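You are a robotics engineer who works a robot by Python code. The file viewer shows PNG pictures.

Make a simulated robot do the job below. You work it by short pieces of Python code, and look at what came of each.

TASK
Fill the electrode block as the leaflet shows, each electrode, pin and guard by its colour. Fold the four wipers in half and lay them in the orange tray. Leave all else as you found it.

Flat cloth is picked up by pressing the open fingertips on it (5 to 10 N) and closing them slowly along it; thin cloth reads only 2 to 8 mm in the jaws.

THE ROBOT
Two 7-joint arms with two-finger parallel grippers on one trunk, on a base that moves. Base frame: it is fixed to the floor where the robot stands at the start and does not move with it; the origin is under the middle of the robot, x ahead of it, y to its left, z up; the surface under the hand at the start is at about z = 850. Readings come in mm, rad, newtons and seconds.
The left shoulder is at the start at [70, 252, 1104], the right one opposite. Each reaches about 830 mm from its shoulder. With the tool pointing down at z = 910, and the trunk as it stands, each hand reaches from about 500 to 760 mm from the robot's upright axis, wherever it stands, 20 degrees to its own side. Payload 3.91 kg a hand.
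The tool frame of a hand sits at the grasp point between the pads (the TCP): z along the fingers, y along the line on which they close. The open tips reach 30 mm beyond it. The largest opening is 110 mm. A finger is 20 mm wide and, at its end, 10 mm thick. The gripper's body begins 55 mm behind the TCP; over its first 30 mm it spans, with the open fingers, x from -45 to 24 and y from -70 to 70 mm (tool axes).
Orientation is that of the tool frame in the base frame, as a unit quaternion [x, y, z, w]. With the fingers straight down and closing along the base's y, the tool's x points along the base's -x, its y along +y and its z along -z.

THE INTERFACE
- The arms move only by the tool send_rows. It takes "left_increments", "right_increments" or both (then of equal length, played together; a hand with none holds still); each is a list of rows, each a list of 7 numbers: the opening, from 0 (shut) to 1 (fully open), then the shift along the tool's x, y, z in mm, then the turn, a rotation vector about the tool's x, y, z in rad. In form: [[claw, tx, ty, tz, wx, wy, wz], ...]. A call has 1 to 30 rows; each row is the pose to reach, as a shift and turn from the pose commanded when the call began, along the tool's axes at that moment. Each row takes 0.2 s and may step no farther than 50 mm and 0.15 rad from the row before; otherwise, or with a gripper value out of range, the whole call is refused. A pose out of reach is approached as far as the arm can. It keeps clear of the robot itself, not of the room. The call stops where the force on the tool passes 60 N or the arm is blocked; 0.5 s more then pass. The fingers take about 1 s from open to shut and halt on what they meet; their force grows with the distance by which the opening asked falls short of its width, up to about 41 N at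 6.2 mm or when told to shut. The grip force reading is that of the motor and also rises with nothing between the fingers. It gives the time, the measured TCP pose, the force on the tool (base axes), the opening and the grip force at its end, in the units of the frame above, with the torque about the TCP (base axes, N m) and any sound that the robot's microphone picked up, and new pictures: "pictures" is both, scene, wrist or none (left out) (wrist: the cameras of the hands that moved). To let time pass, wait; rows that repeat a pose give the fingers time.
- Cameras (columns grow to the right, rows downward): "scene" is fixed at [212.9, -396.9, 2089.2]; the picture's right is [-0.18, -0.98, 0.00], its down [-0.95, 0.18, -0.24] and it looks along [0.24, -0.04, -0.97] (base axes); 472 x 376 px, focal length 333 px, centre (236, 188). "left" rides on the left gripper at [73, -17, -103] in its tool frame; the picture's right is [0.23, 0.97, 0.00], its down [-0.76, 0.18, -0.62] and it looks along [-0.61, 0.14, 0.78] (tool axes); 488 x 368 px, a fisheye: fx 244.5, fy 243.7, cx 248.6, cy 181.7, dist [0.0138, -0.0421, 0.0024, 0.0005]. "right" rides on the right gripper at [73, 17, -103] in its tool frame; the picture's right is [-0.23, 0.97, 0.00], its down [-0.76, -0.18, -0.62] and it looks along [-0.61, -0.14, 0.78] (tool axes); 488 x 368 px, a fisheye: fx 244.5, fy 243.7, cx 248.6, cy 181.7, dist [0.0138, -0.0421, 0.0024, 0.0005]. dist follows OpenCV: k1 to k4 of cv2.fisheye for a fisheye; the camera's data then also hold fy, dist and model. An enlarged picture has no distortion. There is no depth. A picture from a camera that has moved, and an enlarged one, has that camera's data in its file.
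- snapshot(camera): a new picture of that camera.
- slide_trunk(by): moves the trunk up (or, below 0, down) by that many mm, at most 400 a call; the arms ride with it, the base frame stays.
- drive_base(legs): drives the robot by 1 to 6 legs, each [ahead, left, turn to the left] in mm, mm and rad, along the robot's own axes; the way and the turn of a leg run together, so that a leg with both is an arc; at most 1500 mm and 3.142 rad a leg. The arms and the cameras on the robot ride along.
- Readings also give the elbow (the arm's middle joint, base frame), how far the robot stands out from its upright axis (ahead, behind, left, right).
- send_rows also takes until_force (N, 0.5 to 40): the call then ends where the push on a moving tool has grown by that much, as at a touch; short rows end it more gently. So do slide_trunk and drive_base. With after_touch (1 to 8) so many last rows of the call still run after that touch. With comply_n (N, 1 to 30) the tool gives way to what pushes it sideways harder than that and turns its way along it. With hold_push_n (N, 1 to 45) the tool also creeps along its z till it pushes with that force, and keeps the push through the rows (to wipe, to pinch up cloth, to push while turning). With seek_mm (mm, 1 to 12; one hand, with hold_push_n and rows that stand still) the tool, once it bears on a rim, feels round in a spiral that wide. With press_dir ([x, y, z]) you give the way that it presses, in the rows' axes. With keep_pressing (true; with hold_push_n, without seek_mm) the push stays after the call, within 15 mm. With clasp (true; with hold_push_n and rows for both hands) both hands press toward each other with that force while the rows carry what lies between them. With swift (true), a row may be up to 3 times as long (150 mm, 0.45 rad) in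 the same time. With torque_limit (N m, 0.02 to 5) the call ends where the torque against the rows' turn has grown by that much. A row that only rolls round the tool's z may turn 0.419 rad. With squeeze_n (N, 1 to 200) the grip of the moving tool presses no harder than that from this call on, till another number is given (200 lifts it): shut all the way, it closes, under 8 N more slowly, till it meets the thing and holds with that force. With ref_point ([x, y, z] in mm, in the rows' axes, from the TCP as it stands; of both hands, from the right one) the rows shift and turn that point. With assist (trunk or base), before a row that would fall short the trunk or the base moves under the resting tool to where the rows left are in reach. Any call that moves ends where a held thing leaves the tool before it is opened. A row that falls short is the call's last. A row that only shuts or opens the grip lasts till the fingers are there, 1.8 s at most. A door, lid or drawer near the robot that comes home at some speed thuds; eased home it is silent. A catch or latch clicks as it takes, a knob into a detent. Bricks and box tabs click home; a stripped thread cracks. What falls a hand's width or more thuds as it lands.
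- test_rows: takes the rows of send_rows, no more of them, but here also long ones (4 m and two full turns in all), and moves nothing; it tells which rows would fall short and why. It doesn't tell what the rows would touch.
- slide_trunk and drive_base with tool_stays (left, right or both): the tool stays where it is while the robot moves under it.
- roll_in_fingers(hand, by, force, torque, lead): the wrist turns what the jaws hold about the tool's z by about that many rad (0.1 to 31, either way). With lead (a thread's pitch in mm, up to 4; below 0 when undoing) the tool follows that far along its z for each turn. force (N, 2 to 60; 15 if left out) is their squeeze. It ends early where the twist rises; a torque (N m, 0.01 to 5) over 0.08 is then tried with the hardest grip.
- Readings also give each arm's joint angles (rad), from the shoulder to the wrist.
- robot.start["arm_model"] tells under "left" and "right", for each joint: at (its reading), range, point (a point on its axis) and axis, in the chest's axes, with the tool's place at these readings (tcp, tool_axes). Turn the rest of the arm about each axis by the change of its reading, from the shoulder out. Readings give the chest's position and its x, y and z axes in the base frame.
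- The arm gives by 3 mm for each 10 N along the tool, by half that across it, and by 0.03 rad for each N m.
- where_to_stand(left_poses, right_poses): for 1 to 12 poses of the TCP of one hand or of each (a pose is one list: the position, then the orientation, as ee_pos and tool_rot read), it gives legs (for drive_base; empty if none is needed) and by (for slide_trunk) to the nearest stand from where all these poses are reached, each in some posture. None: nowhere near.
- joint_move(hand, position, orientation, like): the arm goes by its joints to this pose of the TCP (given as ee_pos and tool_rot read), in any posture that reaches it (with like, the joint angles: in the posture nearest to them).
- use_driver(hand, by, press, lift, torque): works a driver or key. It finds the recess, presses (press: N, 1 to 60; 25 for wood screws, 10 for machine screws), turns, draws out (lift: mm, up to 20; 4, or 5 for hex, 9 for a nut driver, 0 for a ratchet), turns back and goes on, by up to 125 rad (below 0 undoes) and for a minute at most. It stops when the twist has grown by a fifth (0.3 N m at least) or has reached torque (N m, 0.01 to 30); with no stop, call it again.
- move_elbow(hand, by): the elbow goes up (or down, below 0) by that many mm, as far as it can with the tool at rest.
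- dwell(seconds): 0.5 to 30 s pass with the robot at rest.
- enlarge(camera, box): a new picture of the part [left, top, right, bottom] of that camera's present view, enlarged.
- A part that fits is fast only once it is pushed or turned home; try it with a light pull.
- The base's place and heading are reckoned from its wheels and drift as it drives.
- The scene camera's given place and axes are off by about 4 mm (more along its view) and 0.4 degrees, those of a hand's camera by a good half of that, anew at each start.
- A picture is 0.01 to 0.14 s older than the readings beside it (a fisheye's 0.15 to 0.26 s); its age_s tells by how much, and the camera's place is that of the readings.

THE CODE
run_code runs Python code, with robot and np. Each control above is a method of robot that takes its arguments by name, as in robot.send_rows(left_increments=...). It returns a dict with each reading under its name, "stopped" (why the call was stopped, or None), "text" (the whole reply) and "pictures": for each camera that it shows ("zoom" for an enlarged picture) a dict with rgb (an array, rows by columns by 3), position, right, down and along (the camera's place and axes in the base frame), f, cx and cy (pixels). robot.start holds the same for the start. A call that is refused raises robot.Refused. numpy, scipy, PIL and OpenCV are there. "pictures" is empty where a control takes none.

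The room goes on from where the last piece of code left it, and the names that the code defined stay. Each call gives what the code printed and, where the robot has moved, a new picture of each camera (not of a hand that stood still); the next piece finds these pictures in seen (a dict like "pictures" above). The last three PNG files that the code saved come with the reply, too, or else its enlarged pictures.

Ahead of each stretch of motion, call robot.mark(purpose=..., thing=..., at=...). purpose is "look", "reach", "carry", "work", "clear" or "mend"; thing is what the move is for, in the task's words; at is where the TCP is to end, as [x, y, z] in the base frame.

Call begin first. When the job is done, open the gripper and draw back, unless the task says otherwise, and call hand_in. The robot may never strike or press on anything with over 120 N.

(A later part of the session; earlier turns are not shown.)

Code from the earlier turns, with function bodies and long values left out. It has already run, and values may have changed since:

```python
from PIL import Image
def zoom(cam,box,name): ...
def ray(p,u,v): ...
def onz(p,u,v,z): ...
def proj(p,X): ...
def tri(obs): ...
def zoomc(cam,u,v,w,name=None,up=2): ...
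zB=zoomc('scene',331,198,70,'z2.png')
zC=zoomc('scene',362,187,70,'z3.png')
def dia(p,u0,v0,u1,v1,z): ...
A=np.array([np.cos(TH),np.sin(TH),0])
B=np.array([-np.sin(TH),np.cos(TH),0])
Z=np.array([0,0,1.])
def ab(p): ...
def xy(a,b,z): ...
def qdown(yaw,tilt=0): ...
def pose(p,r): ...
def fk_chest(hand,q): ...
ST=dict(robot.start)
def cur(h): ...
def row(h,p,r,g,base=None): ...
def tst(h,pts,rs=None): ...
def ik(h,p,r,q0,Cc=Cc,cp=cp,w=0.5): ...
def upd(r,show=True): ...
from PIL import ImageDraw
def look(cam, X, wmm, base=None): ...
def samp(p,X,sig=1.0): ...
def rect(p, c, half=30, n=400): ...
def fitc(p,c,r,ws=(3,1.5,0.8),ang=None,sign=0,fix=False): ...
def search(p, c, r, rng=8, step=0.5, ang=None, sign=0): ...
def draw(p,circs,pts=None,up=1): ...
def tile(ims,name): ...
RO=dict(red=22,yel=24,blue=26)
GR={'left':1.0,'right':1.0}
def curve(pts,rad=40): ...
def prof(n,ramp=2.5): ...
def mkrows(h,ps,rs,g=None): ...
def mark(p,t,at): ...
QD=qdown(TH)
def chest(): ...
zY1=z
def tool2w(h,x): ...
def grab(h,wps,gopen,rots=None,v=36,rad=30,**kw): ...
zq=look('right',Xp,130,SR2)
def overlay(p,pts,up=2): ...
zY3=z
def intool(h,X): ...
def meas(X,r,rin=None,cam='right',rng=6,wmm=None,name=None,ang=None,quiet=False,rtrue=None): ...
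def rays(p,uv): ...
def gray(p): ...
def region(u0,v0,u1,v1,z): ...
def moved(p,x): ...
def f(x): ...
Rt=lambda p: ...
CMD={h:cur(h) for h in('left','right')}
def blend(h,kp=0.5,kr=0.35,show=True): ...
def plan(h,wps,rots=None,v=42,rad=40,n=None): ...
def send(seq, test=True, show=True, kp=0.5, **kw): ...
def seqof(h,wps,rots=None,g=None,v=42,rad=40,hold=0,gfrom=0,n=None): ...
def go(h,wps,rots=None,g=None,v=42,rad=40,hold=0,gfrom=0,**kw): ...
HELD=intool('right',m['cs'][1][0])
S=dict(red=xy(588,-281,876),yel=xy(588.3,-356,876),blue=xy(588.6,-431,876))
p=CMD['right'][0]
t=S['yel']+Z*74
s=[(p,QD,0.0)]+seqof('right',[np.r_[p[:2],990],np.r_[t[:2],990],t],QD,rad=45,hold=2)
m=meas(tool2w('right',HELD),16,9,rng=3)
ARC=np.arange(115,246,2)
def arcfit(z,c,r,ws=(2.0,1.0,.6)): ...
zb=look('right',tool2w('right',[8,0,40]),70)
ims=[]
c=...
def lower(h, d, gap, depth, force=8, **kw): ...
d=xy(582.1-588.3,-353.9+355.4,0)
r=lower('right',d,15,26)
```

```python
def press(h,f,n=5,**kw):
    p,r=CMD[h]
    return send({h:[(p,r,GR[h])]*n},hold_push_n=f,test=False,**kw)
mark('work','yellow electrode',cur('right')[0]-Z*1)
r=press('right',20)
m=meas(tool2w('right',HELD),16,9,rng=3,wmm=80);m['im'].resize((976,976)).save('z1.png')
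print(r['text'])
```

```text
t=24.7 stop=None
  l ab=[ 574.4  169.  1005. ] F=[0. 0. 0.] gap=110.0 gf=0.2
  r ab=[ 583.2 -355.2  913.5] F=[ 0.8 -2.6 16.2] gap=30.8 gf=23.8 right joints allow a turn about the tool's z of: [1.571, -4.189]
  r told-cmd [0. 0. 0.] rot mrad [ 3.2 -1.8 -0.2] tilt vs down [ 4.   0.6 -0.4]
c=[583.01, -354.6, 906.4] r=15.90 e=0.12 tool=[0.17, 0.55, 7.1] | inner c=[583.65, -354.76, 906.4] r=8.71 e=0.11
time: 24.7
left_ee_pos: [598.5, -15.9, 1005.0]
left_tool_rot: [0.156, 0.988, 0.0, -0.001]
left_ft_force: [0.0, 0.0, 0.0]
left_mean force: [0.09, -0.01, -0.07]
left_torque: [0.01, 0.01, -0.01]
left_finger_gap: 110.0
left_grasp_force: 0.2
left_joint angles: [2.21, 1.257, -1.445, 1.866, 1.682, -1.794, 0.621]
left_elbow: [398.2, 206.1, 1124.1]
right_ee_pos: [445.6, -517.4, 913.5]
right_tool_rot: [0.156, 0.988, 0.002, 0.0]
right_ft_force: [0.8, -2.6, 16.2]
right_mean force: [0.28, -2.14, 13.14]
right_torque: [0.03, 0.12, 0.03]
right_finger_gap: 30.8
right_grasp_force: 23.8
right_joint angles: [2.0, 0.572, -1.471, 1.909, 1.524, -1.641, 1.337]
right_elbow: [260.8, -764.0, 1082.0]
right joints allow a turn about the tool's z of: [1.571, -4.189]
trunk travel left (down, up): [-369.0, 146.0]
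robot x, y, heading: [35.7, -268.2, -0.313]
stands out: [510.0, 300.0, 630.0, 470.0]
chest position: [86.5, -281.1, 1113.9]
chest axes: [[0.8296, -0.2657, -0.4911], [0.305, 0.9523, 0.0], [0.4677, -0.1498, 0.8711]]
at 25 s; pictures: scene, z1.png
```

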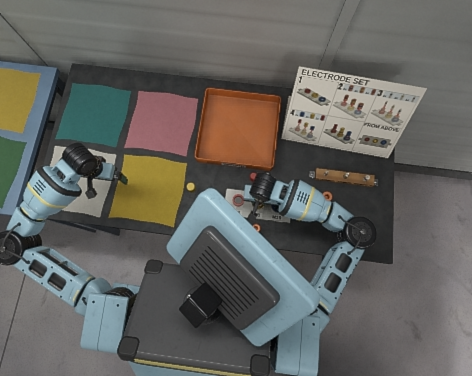

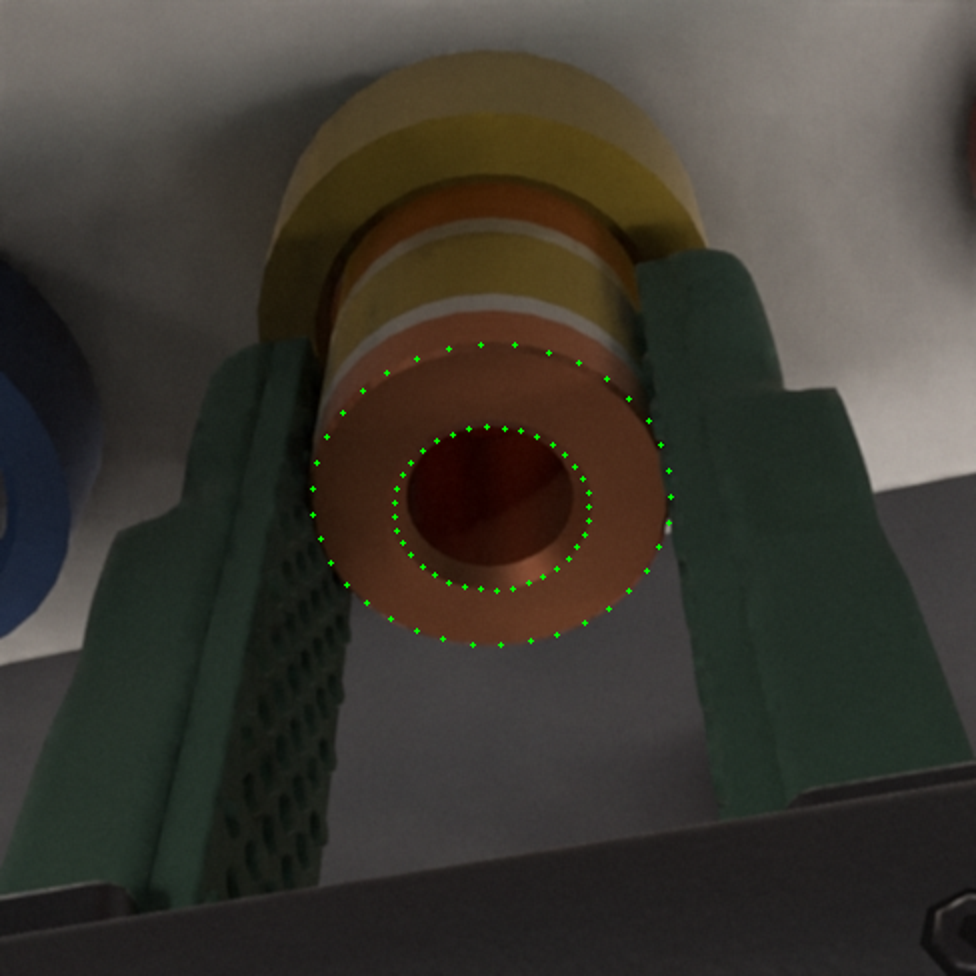

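```python
def pull(h,dz=2.0,hold=2):
    p,r=CMD[h]
    return send({h:[(p+Z*dz/2,r,GR[h])]+[(p+Z*dz,r,GR[h])]*(1+hold)},test=False,kp=0)
r=pull('right',2.2);print(ST.get('right_mean force'))
m=meas(tool2w('right',HELD),16,9,rng=3,wmm=80);m['im'].resize((976,976)).save('z1.png')
```

```text
t=25.6 stop=None
  l ab=[ 574.5  169.1 1005.1] F=[-0.1  0.   0. ] gap=110.0 gf=0.2
  r ab=[ 583.2 -355.2  913.5] F=[ 0.9 -1.9 11.8] gap=30.8 gf=24.3 right joints allow a turn about the tool's z of: [1.571, -4.189]
  r told-cmd [ 0.   0.  -2.2] rot mrad [ 2.1 -1.2 -0.1] tilt vs down [ 4.   0.6 -0.4]
[0.8, -2.1, 12.6]
c=[582.99, -354.66, 906.4] r=15.93 e=0.12 tool=[0.2, 0.49, 7.1] | inner c=[583.65, -354.83, 906.4] r=8.71 e=0.12
at 26 s; pictures: scene, z1.png
```

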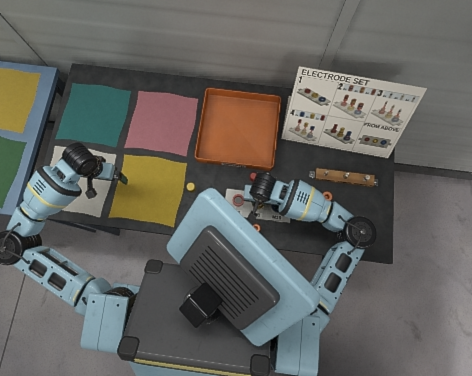

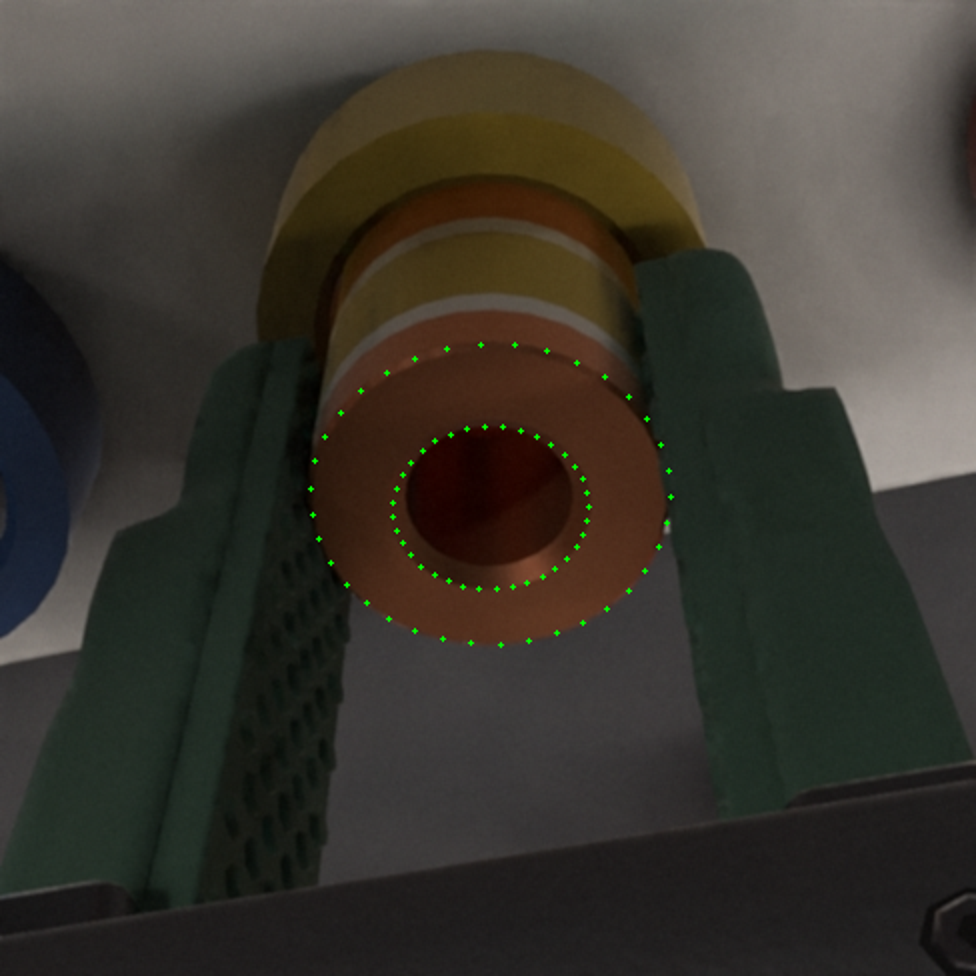

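```python
r=pull('right',9.0,hold=2);print(ST.get('right_mean force'))
```

```text
t=26.6 stop=None
  l ab=[ 575.4  169.  1005.5] F=[0.  0.  0.1] gap=110.0 gf=0.1
  r ab=[ 582.5 -355.2  915.4] F=[-0.1  0.  -3.2] gap=30.8 gf=24.0 right joints allow a turn about the tool's z of: [1.571, -4.189]
  r told-cmd [-0.7 -0.  -9.3] rot mrad [-1.3  2.9 -2. ] tilt vs down [ 1.4  4.3 -2.4]
[0.15, -0.02, -3.0]
at 27 s; pictures: scene
```

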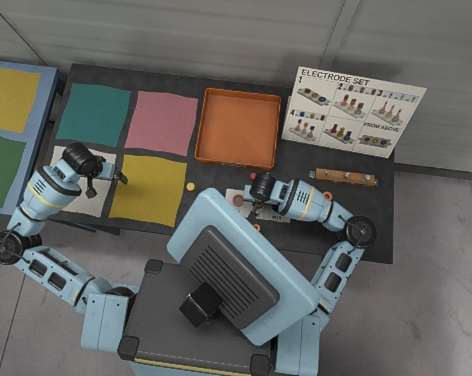

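```python
CMD['right']=(cur('right')[0],CMD['right'][1])
r=press('right',38,n=7,squeeze_n=200)
zhome=cur('right')[0][2];F=ST['right_ft_force'][2]
p,rr=CMD['right']
up=(F+3)/2.1+1.5
r=send({'right':[(p+Z*up*t,rr,0.0) for t in(.4,.8,1,1,1)]},test=False,kp=0);print(zhome,ST.get('right_mean force'))
```

```text
t=28.2 stop=None
  l ab=[ 573.1  169.  1005.7] F=[ 0.1 -0.2 -0.1] gap=110.0 gf=0.0
  r ab=[ 582.4 -355.3  913.1] F=[-4.8 -3.4 35. ] gap=30.8 gf=40.4 right joints allow a turn about the tool's z of: [1.571, -4.189]
  r told-cmd [0. 0. 0.] rot mrad [ 2.7 -7.7  2.6] tilt vs down [ 4.9 -5.3  1.6]
t=29.3 stop=None
  l ab=[ 575.1  169.2 1005.9] F=[-0.2 -0.1  0.1] gap=110.0 gf=0.0
  r ab=[ 582.9 -354.3  914.5] F=[ 0.3 -0.2 -2.9] gap=30.6 gf=40.7 right joints allow a turn about the tool's z of: [1.571, -4.189]
  r told-cmd [  0.5   1.  -18.2] rot mrad [-1.8  4.6 -0.3] tilt vs down [ 1.4  4.3 -0.4]
913.1 [0.5, -0.26, -3.0]
at 29 s; pictures: scene
```

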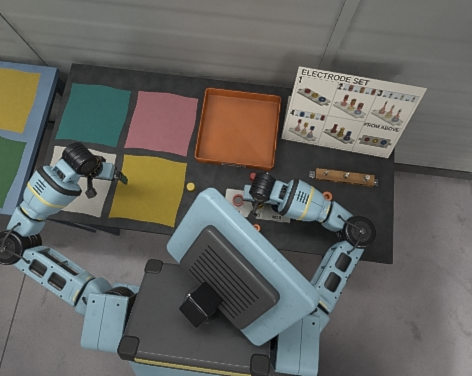

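```python
CMD['right']=(cur('right')[0],CMD['right'][1])
mb=meas(xy(635,-600,896),18,10,name='z2.png')
def leave_to(h,target,gopen_rel,gopen,zclear,seat=0.0,thing=None,prev=None,at=None,rot=None,hold=2):
    p,r=CMD[h];p=p-Z*seat
    mark('clear',prev,p)
    s=([(p,r,GR[h])] if seat else [])+[(p,r,gopen_rel/110)]
    send({h:s},show=False,kp=0,squeeze_n=200);CMD[h]=(cur(h)[0],CMD[h][1]);p=CMD[h][0]
    if target is None: return
    mark('reach',thing,at if at is not None else target)
    wps=[np.r_[p[:2],zclear],np.r_[target[:2],zclear],target] if zclear>target[2]+3 else [np.r_[p[:2],zclear],target]
    return go(h,wps,QD if rot is None else rot,g=gopen/110,gfrom=3,hold=hold,rad=35)
E=mb['c']
leave_to('right',np.r_[E[:2],945],44,50,962,seat=1.3,thing='blue electrode',prev='yellow electrode',at=np.r_[E[:2],903])
m=meas(E,18,10,name='z1.png')
```

```text
c=[634.83, -599.29, 896.0] r=18.07 e=0.07 tool=[-52.09, -244.97, 17.95] | inner c=[635.26, -600.16, 896.0] r=9.79 e=0.12
t=32.3 stop=None
  l ab=[ 575.   169.3 1005.5] F=[-0.1 -0.1 -0.1] gap=110.0 gf=0.1
  r ab=[ 634.6 -600.6  944.5] F=[-0.1 -0.1  0. ] gap=49.6 gf=0.1 right joints allow a turn about the tool's z of: [2.269, -3.665]
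  r told-cmd [-0.2 -1.3 -0.5] rot mrad [ 2.   0.3 -0.4] tilt vs down [ 2.   0.3 -0.4]
c=[635.62, -600.2, 896.0] r=18.02 e=0.04 tool=[-1.04, 0.27, 48.5] | inner c=[636.39, -600.29, 896.0] r=9.56 e=0.11
at 32 s; pictures: scene, right, z2.png, z1.png
```

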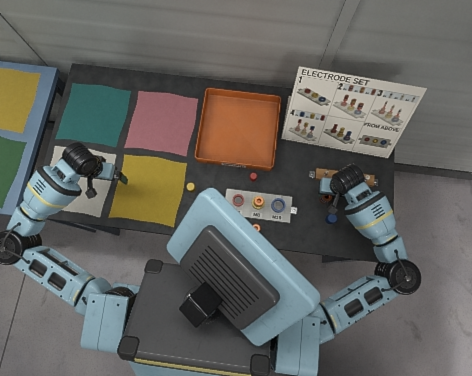

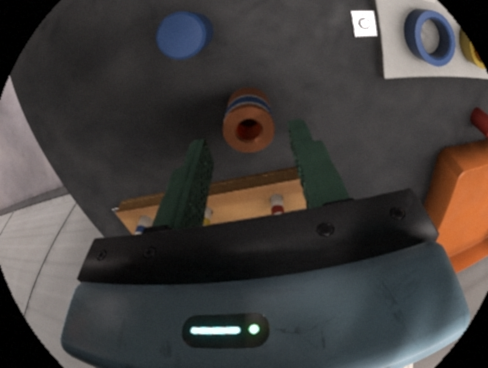

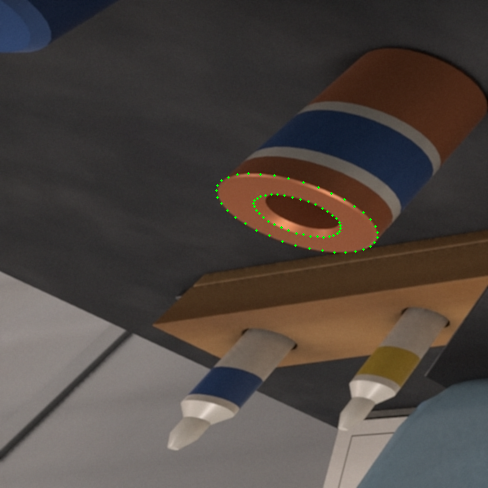

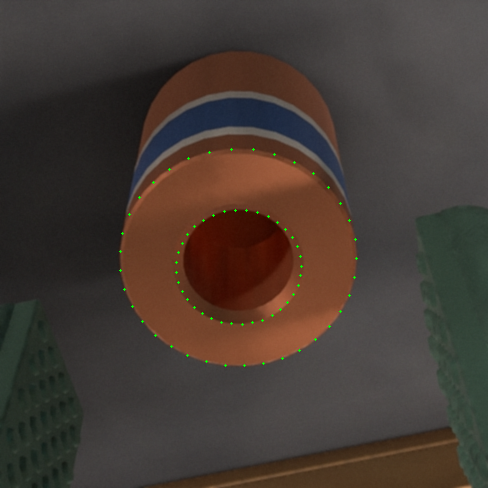

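```python
def take(h,c,z,thing,v=20):
    g=np.r_[(c-B*0.3)[:2],z];mark('reach',thing,g)
    s=seqof(h,[g],QD,v=v,hold=1);s.append((g,QD,0.0))
    return send({h:s},squeeze_n=7)
take('right',xy(635.9,-600.25,0),903,'blue electrode')
def held(r,ztop,L,name='z1.png',rin=None,h='right'):
    p=cur(h)[0];m=meas(np.r_[p[:2],ztop],r,rin,cam=h,rng=3,wmm=2*r+50)
    c,_,e,_=arcfit(m['z'],m['c']-Z*L,r)
    print('  bottom',np.round(ab(c),2).tolist(),'tool',np.round(intool(h,c),2).tolist(),round(e,3))
    draw(m['z'],m['cs']+[(c,r)]).save(name);return m['c'],c
top,bot=held(18,896,46)
```

```text
t=34.5 stop=None
  l ab=[ 575.   169.3 1005.4] F=[0.1 0.1 0. ] gap=110.0 gf=0.1
  r ab=[ 635.3 -600.8  902.7] F=[0.  0.1 0.1] gap=35.9 gf=4.7 right joints allow a turn about the tool's z of: [2.269, -3.665]
  r told-cmd [-0.6 -0.2 -0.3] rot mrad [ 2.3 -1.7 -0.4] tilt vs down [ 2.3 -1.7 -0.4]
c=[635.59, -600.25, 896.0] r=18.09 e=0.09 tool=[-0.29, 0.5, 6.7]
  bottom [635.48, -599.99, 850.0] tool [-0.1, 0.66, 52.7] 0.041
at 35 s; pictures: scene, right, z1.png
```

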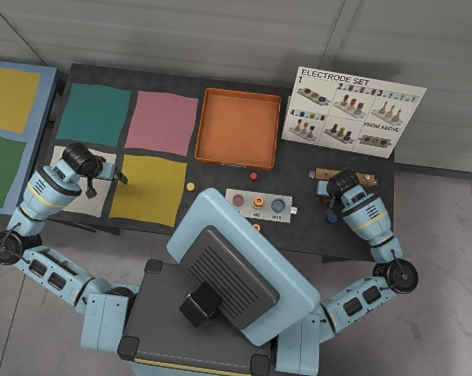

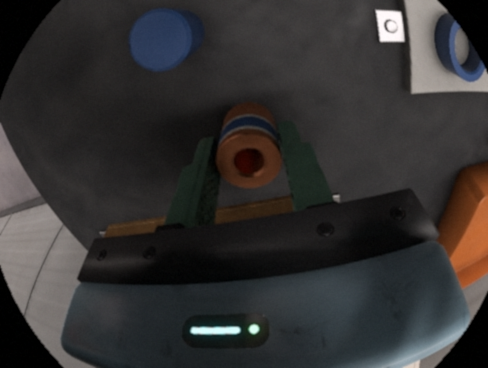

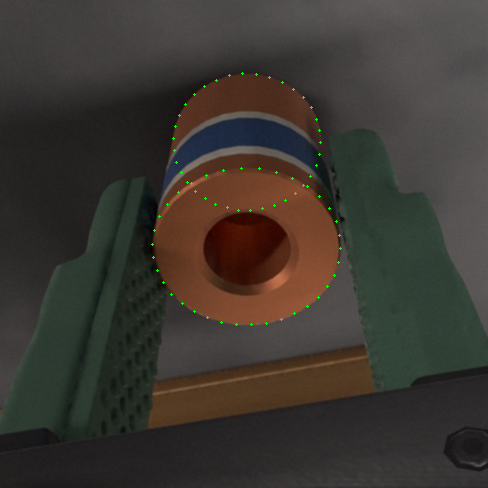

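```python
S=dict(red=xy(581.5,-278.9,876.7),yel=xy(582.1,-353.9,876.7),blue=xy(582.8,-428.9,876.7))
def carry(h,tgt,zc,thing,zend,squeeze=30,rad=35):
    p,r=CMD[h];mark('carry',thing,np.r_[tgt[:2],zend])
    s=[(p,r,0.0)]+seqof(h,[np.r_[p[:2],zc],np.r_[tgt[:2],zc],tgt],QD,rad=rad,hold=2)
    return send({h:s},squeeze_n=squeeze)
HT=intool('right',top);HB=intool('right',bot)
t=np.r_[(S['blue']-B*0.5)[:2],943]
carry('right',t,965,'blue electrode',913)
def check_socket(k,r,L=46):
    top,bot=held(r,tool2w('right',HT)[2],L,'z1.png')
    mm=meas(S[k],RO[k],ang=np.arange(105,256,3),rng=3)
    c,_,e,_=fitc(mm['z'],mm['c'],RO[k],ws=(.8,.5),ang=np.arange(105,256,3),fix=True)
    draw(mm['z'],[(c,RO[k])]).save('z2.png');print('socket',np.round(ab(c),2).tolist(),'delta',np.round(ab(c-bot),2).tolist())
    return c-bot
d=check_socket('blue',18)
```

```text
t=36.8 stop=None
  l ab=[ 575.2  168.9 1005.3] F=[0.  0.  0.2] gap=110.0 gf=0.0
  r ab=[ 582.8 -429.3  942.4] F=[-0.1  0.  -3.6] gap=35.5 gf=27.3 right joints allow a turn about the tool's z of: [1.745, -4.189]
  r told-cmd [-0.   0.1 -0.6] rot mrad [ 0.  -0.  -2.4] tilt vs down [ 0.   0.  -2.4]
c=[582.59, -428.76, 935.7] r=17.93 e=0.10 tool=[0.19, 0.54, 6.7]
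  bottom [582.5, -428.79, 889.7] tool [0.28, 0.51, 52.7] 0.037
c=[583.94, -429.8, 876.7] r=25.97 e=0.04 tool=[-1.16, -0.5, 65.7]
socket [583.97, -429.8, 876.7] delta [1.47, -1.01, -13.0]
at 37 s; pictures: scene, right, z1.png, z2.png
```

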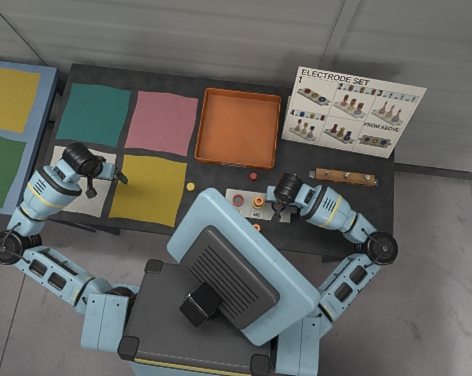

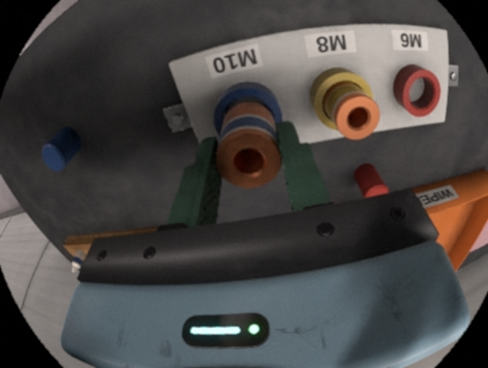

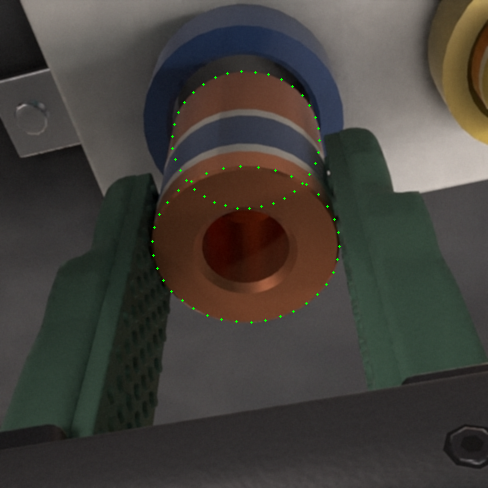

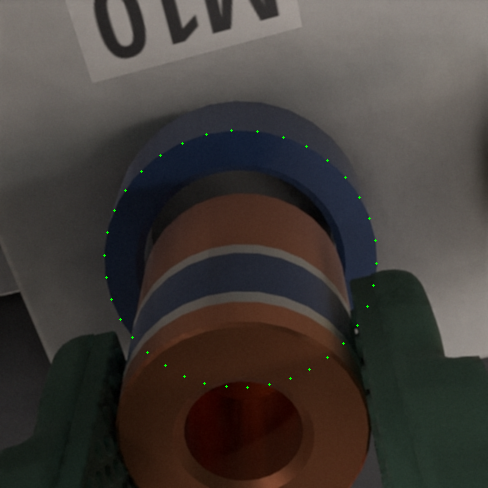

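```python
r=lower('right',d,8,26,force=14)
print('top now',tool2w('right',HT)[2])
mr=meas(xy(483,-355,896),14,name='z1.png')
```

```text
t=38.6 stop=None
  l ab=[ 574.6  169.1 1005.6] F=[-0.1  0.1  0. ] gap=110.0 gf=0.1
  r ab=[ 584.2 -429.9  913.2] F=[-0.8 -0.8  6.1] gap=35.5 gf=27.4 right joints allow a turn about the tool's z of: [1.745, -4.189]
  r told-cmd [-0.   0.5  4.5] rot mrad [ 2.   0.3 -1.6] tilt vs down [ 2.   0.3 -2.4]
top now 906.4992538858864
c=[482.79, -356.29, 896.0] r=13.79 e=0.05 tool=[101.61, 73.32, 17.38]
at 39 s; pictures: scene, right, z1.png
```

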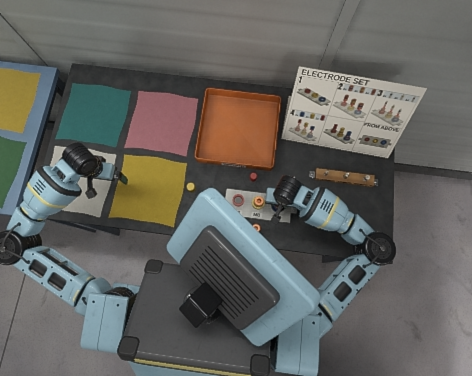

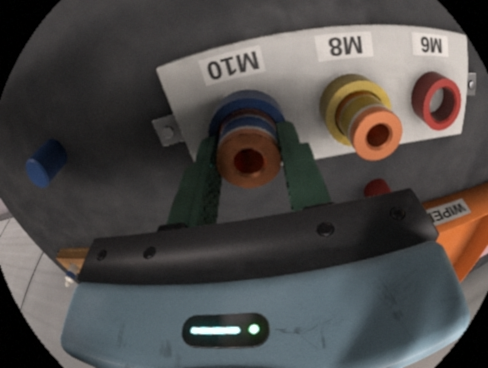

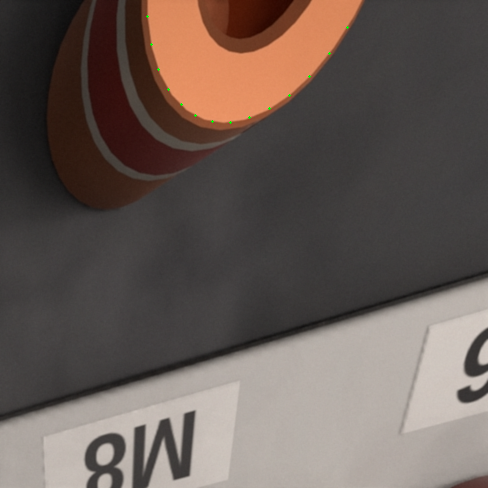

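```python
def leave_to(h,target,gopen_rel,gopen,zclear,wt=0.0,thing=None,prev=None,at=None,rot=None,hold=2,via=None):
    pt=cur(h)[0];r=CMD[h][1]
    relief=max(0,(ST[h+'_ft_force'][2]+wt*0.5)/2.1);CMD[h]=(pt-Z*relief,r)
    mark('clear',prev,pt)
    send({h:[(pt,r,GR[h]),(pt,r,gopen_rel/110)] if relief>1 else [(pt,r,gopen_rel/110)]},show=False,kp=0.5);p=CMD[h][0]
    if target is None: return
    mark('reach',thing,at if at is not None else target)
    wps=[np.r_[p[:2],zclear],np.r_[target[:2],zclear],target] if zclear>target[2]+3 else [np.r_[p[:2],zclear],target]
    return go(h,wps,QD if rot is None else rot,g=gopen/110,gfrom=3,hold=hold,rad=30)
E=xy(483,-356.3,896)
leave_to('right',np.r_[E[:2],942],48,42,962,wt=3.6,thing='red electrode',prev='blue electrode',at=np.r_[E[:2],903])
m=meas(E,14,8,name='z1.png')
```

```text
t=41.2 stop=None
  l ab=[ 575.1  169.2 1005.3] F=[0. 0. 0.] gap=110.0 gf=0.1
  r ab=[ 482.4 -356.4  942. ] F=[-0.1  0.   0.2] gap=41.5 gf=0.1 right joints allow a turn about the tool's z of: [1.396, -4.538]
  r told-cmd [-0.6 -0.1  0. ] rot mrad [-2.  -0.3 -2.4] tilt vs down [-2.  -0.3 -2.4]
c=[483.4, -355.89, 896.0] r=14.12 e=0.05 tool=[-1.03, 0.57, 46.0] | inner c=[484.11, -355.83, 896.0] r=7.61 e=0.10
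at 41 s; pictures: scene, right, z1.png
```

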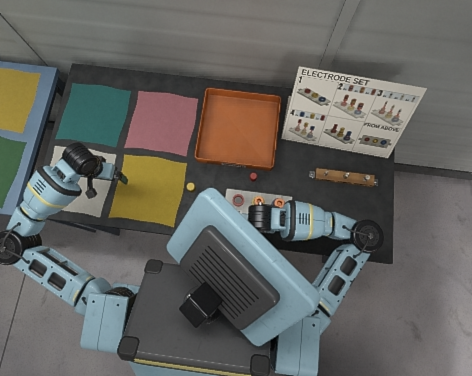

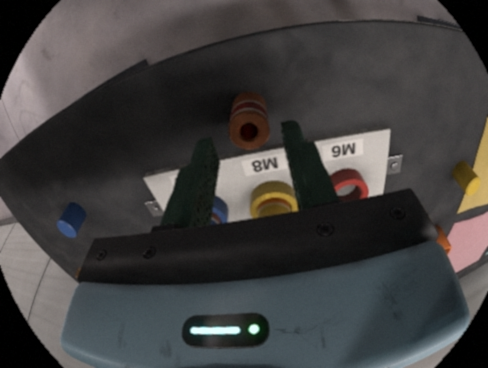

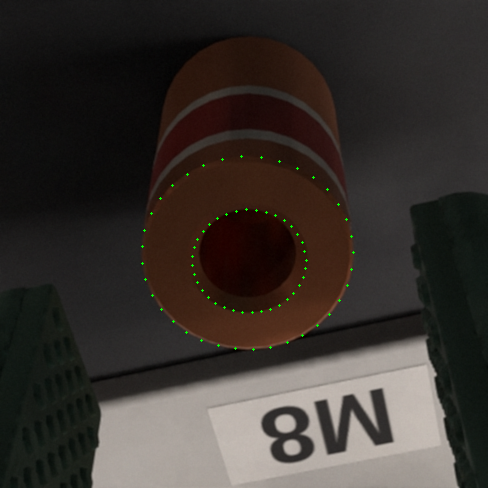

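```python
take('right',xy(483.5,-355.9,0),903,'red electrode')
top,bot=held(14,896,46,'z3.png')
HT=intool('right',top);HB=intool('right',bot)
assert np.abs(HT[:2]).max()<1.6 and np.abs((HT-HB)[:2]).max()<1.0
t=np.r_[(S['red']-B*0.4)[:2],943]
carry('right',t,972,'red electrode',913)
d=check_socket('red',14)
```

```text
t=43.1 stop=None
  l ab=[ 575.2  169.1 1005.3] F=[0.1 0.1 0. ] gap=110.0 gf=0.1
  r ab=[ 483.5 -356.4  902.5] F=[-0.4 -1.   0.1] gap=27.8 gf=4.3 right joints allow a turn about the tool's z of: [1.396, -4.538]
  r told-cmd [ 0.  -0.2 -0.5] rot mrad [ 0.   0.  -2.4] tilt vs down [ 0.   0.  -2.4]
c=[483.69, -356.79, 896.0] r=14.08 e=0.10 tool=[-0.16, -0.39, 6.5]
  bottom [483.22, -356.62, 850.0] tool [0.31, -0.22, 52.5] 0.041
t=45.2 stop=None
  l ab=[ 575.1  169.  1005.3] F=[0.  0.2 0. ] gap=110.0 gf=0.0
  r ab=[ 581.5 -278.8  943.1] F=[-0.2  0.1 -2.5] gap=27.4 gf=27.7 right joints allow a turn about the tool's z of: [1.571, -4.363]
  r told-cmd [0.  0.5 0.1] rot mrad [ 0.3 -2.  -2.4] tilt vs down [ 0.3 -2.  -2.4]
c=[581.68, -278.81, 936.6] r=13.69 e=0.05 tool=[-0.17, -0.02, 6.5]
  bottom [580.86, -278.53, 890.6] tool [0.75, 0.24, 52.5] 0.042
c=[581.12, -279.09, 876.7] r=21.85 e=0.01 tool=[0.52, -0.32, 66.4]
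socket [581.3, -279.09, 876.7] delta [0.44, -0.56, -13.9]
at 45 s; pictures: scene, right, z3.png, z1.png, z2.png
```

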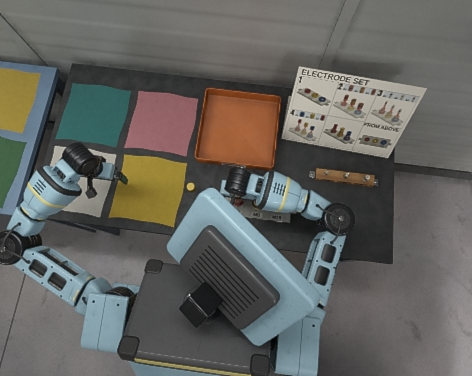

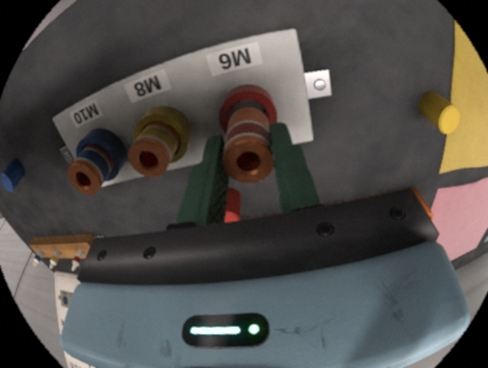

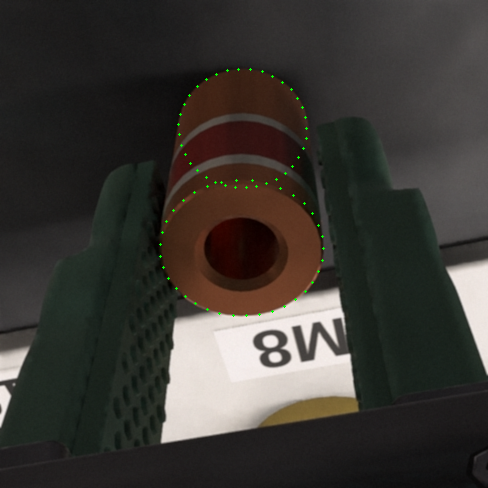

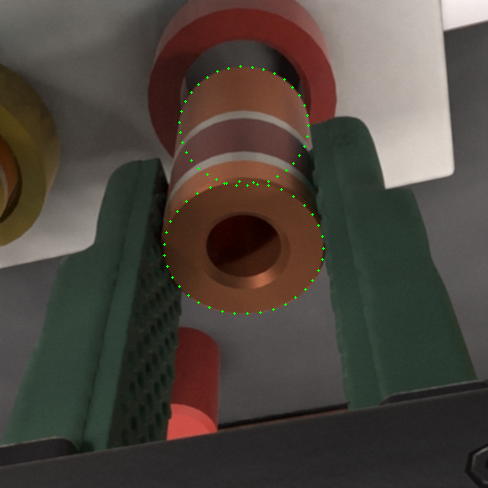

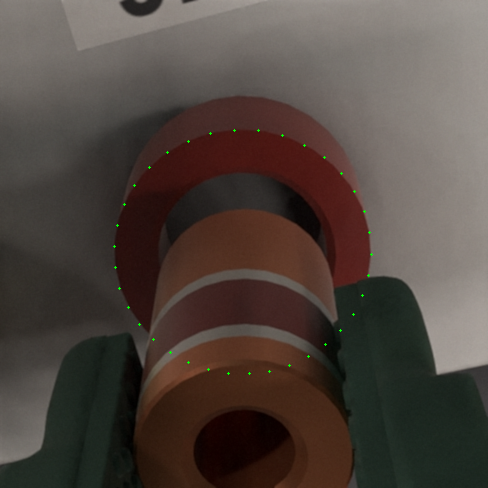

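```python
r=lower('right',d,8,26,force=14)
print('top now',tool2w('right',HT)[2])
# pin profile from the earlier side view
zq2=mb['z']
Xb,res=tri([(zq2,174,446),(zC,568/2,230/2)]);print(ab(Xb),res)
Xy,res=tri([(zq2,344,427),(zq,242,239.5)]);print('yel tip',ab(Xy),res)
im=Image.fromarray(zq['rgb']).resize((1464,1464),Image.BICUBIC);dd=ImageDraw.Draw(im)
for zz in range(860,916,5):
    an=np.radians(np.arange(100,330,12))
    for u,v in proj(zq,np.r_[Xy[:2],zz]+7*(np.cos(an)[:,None]*A+np.sin(an)[:,None]*B))*3: dd.ellipse([u-1,v-1,u+1,v+1],fill=(0,255,0) if zz%10==0 else (255,0,255))
    dd.text((u+5,v),str(zz))
im.crop((300,380,900,830)).resize((1200,900)).save('z1.png')
# bore floor
ims=[]
for z,c,rb_ in((zB,xy(633.1,-607.6,900),8.3),(zY1,xy(673.2,-825.5,896),7.3)):
    ims.append(draw(z,[(c-Z*dz,rb_) for dz in(20,30)],up=4).crop(tuple(np.r_[proj(z,c)[0]*4-300,proj(z,c)[0]*4+300])))
tile(ims,'z2.png')
```

```text
t=47.0 stop=None
  l ab=[ 574.6  168.9 1005.6] F=[0.1 0.2 0.1] gap=110.0 gf=0.1
  r ab=[ 582.1 -279.4  911.9] F=[-0.3 -0.8  5.9] gap=27.4 gf=27.4 right joints allow a turn about the tool's z of: [1.571, -4.363]
  r told-cmd [0.2 0.2 2.9] rot mrad [ 2.5 -2.9 -1.6] tilt vs down [ 2.6 -3.6 -2.4]
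top now 905.3996365144136
[ 731.6 -754.5  904.4] [np.float64(2.54633639615137), np.float64(2.5463363961512693)]
yel tip [ 727.9 -668.   908.6] [np.float64(0.5481355079409691), np.float64(0.5481355079407992)]
at 47 s; pictures: scene, right, z1.png, z2.png
```

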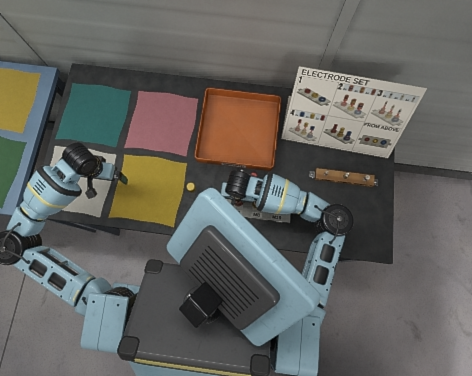

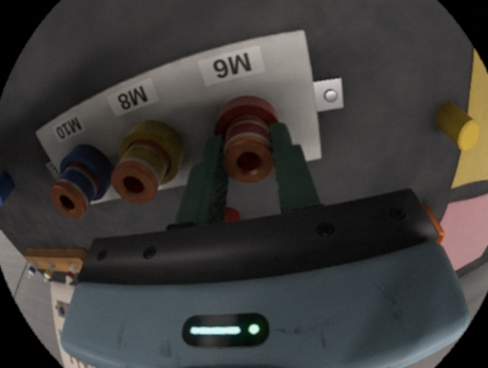

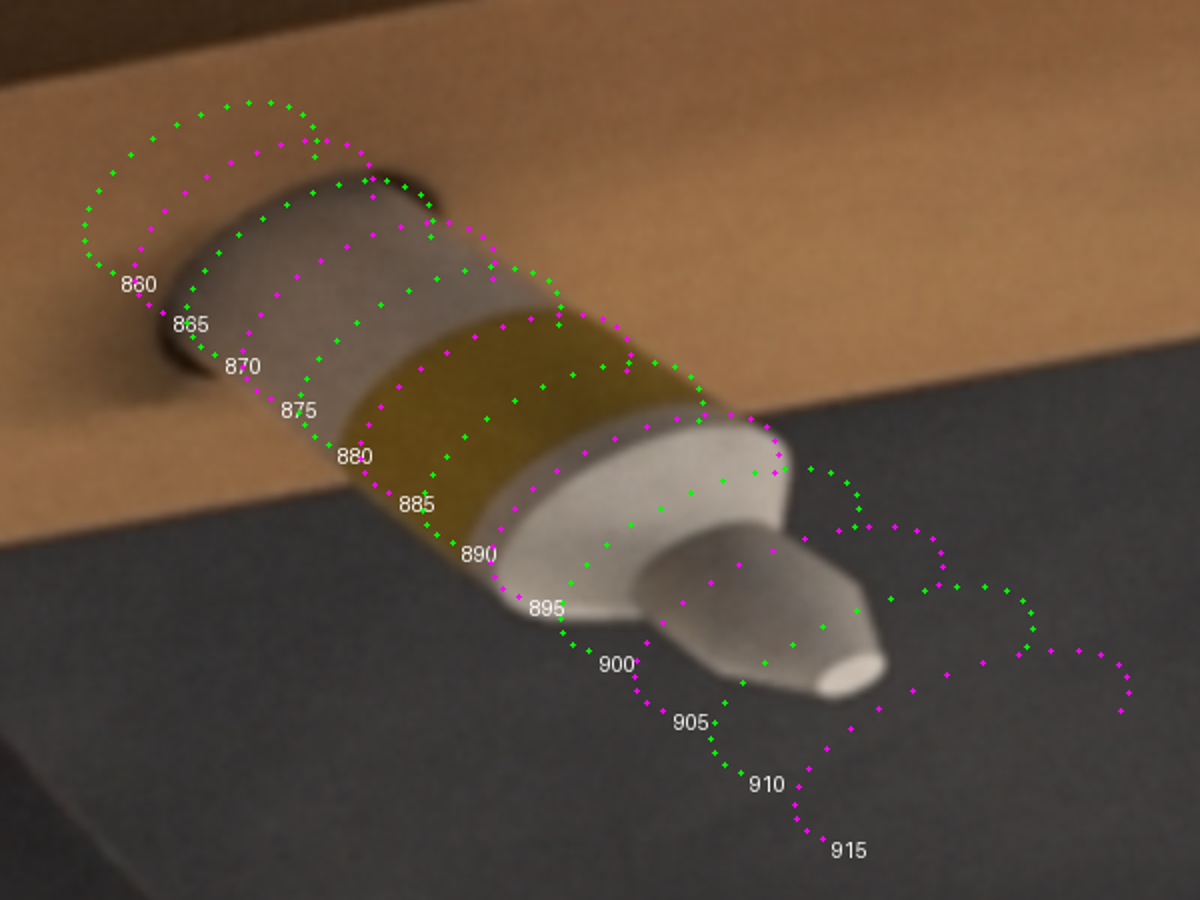

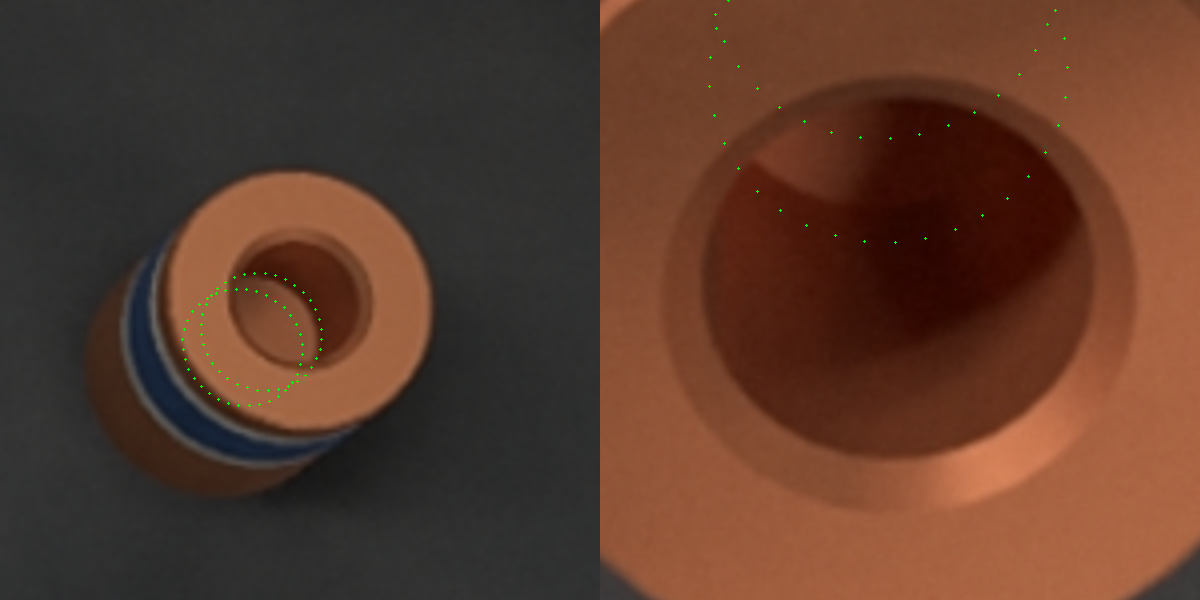

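```python
PIN=dict(red=xy(726.5,-593,895.5),yel=xy(727.9,-668,895.5),blue=xy(729,-743,895.5));PR=dict(red=6,yel=7,blue=8)
E=PIN['red']
leave_to('right',np.r_[E[:2],948],40,28,962,wt=2.5,thing='red pin',prev='red electrode',at=np.r_[E[:2],911.5])
PA=np.arange(50,311,3)
m=meas(E,6,ang=PA,wmm=50,rng=4)
ims=[m['im'].resize((976,976))]
m2=meas(PIN['yel'],7,ang=PA,wmm=50,rng=4);ims.append(m2['im'].resize((976,976)))
tile(ims,'z1.png')
```

```text
t=50.6 stop=None
  l ab=[ 575.   169.1 1005.3] F=[ 0.2 -0.2  0. ] gap=110.0 gf=0.0
  r ab=[ 727.6 -593.2  948.1] F=[-0.2  0.2 -0.1] gap=27.8 gf=0.1 right joints allow a turn about the tool's z of: [2.443, -3.491]
  r told-cmd [ 1.1 -0.2  0.1] rot mrad [ 0.  -0.  -0.4] tilt vs down [ 0.   0.  -0.4]
c=[726.85, -594.4, 895.5] r=6.16 e=0.05 tool=[0.78, -1.22, 52.6]
c=[728.51, -669.57, 895.5] r=7.07 e=0.03 tool=[-0.91, -76.39, 52.6]
at 51 s; pictures: scene, right, z1.png
```

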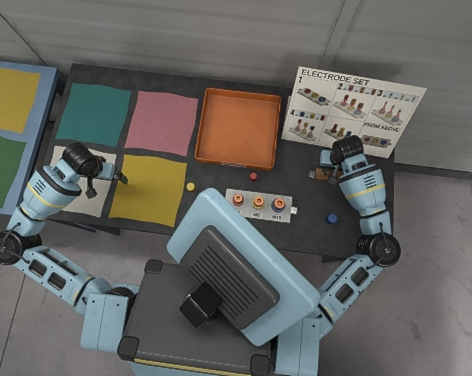

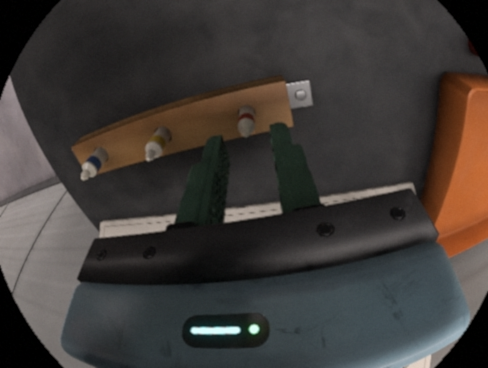

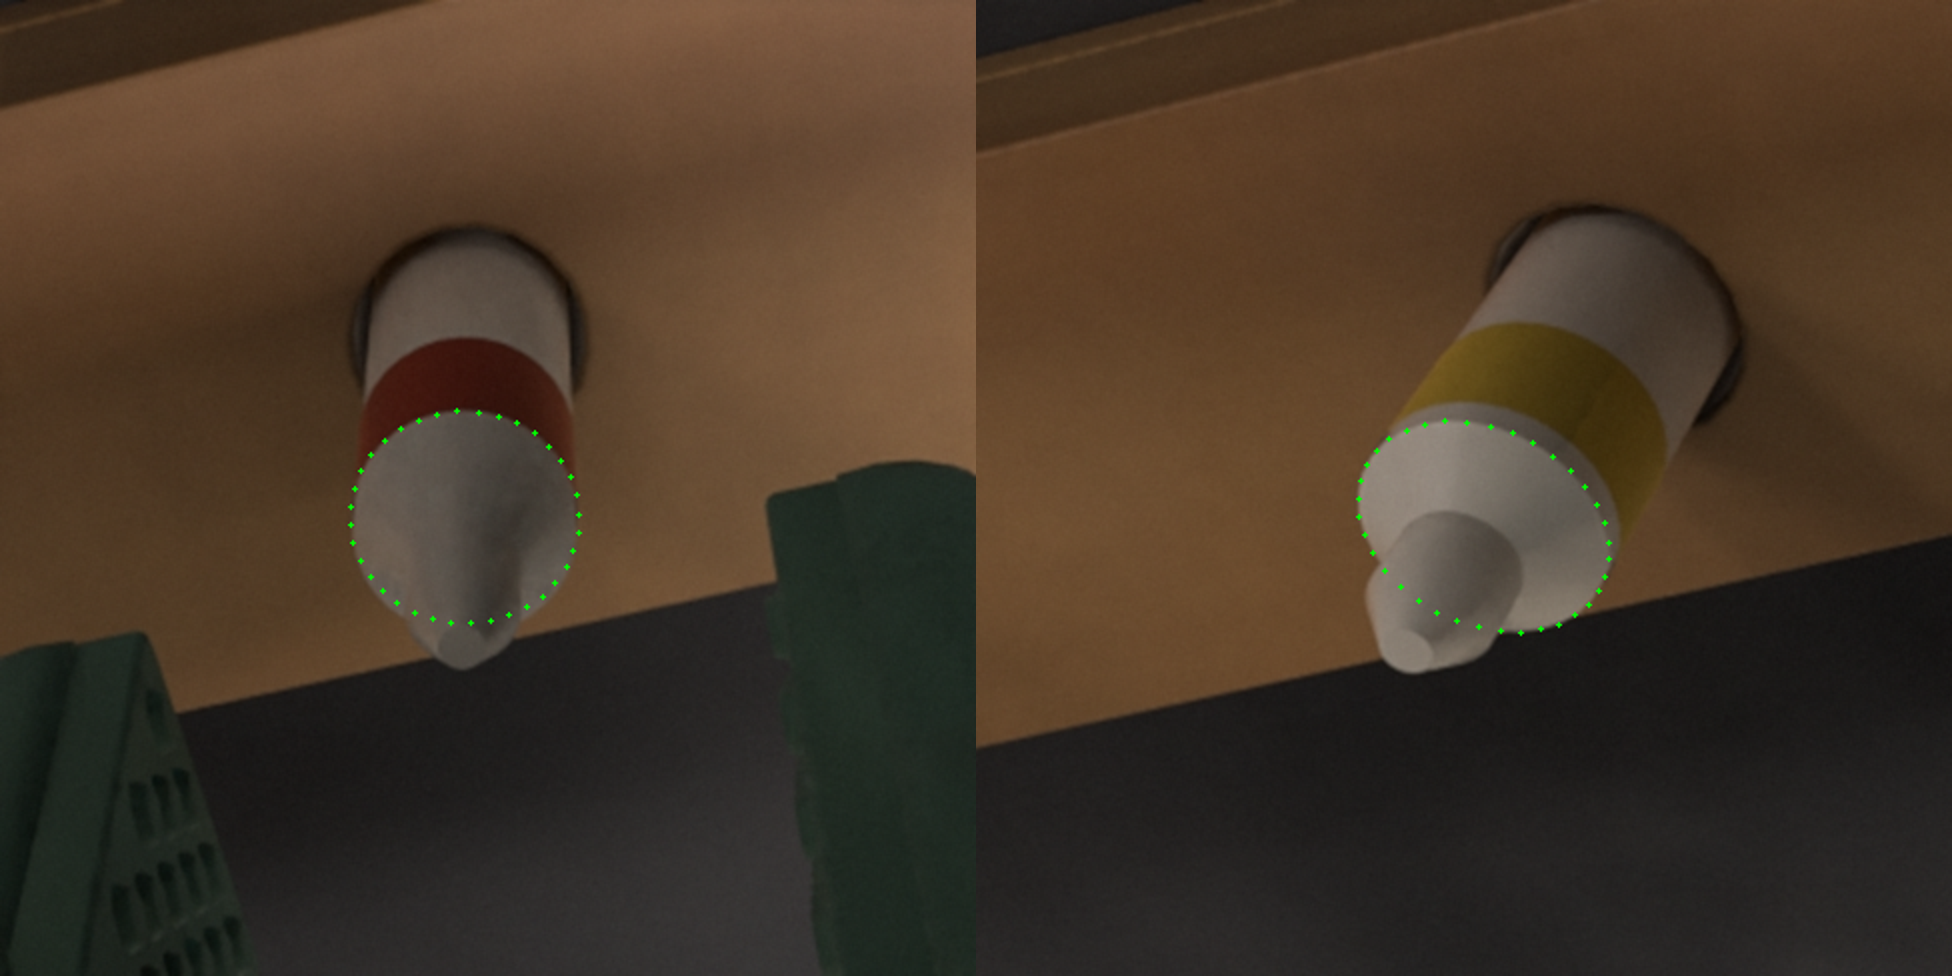

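```python
for mm,k in((m,'red'),(m2,'yel')):
    c,rr,e,_=fitc(mm['z'],np.r_[mm['c'][:2],884],PR[k],ws=(1,.5),ang=ARC+(0 if k=='red' else -45),fix=True);print('band low edge',np.round(ab(c),2).tolist(),e)
take('right',xy(727.4,-594.4,0),910.5,'red pin')
m=meas(xy(727.4,-594.4,894),6,ang=PA,wmm=50,rng=2);m['im'].resize((976,976)).save('z1.png')
c,rr,e,_=fitc(m['z'],np.r_[m['c'][:2],884],6,ws=(1,.5),ang=ARC,fix=True);print('band low edge',np.round(ab(c),2).tolist(),e)
```

```text
band low edge [727.39, -594.5, 884.0] 0.004788002702756708
band low edge [728.22, -669.2, 884.0] 0.01222577380926504
t=53.3 stop=None
  l ab=[ 575.   169.  1005.3] F=[-0.1  0.1 -0.1] gap=110.0 gf=0.0
  r ab=[ 727.8 -594.3  911.6] F=[0.1 0.2 0.2] gap=11.1 gf=8.6 right joints allow a turn about the tool's z of: [2.443, -3.491]
  r told-cmd [0.4 0.4 1.1] rot mrad [ 0.3 -2.   7.5] tilt vs down [ 0.3 -2.   7.5]
c=[726.9, -594.47, 894.0] r=5.70 e=0.20 tool=[0.92, -0.18, 17.6]
band low edge [727.25, -594.11, 884.0] 0.055612707760289926
at 53 s; pictures: scene, right, z1.png
```

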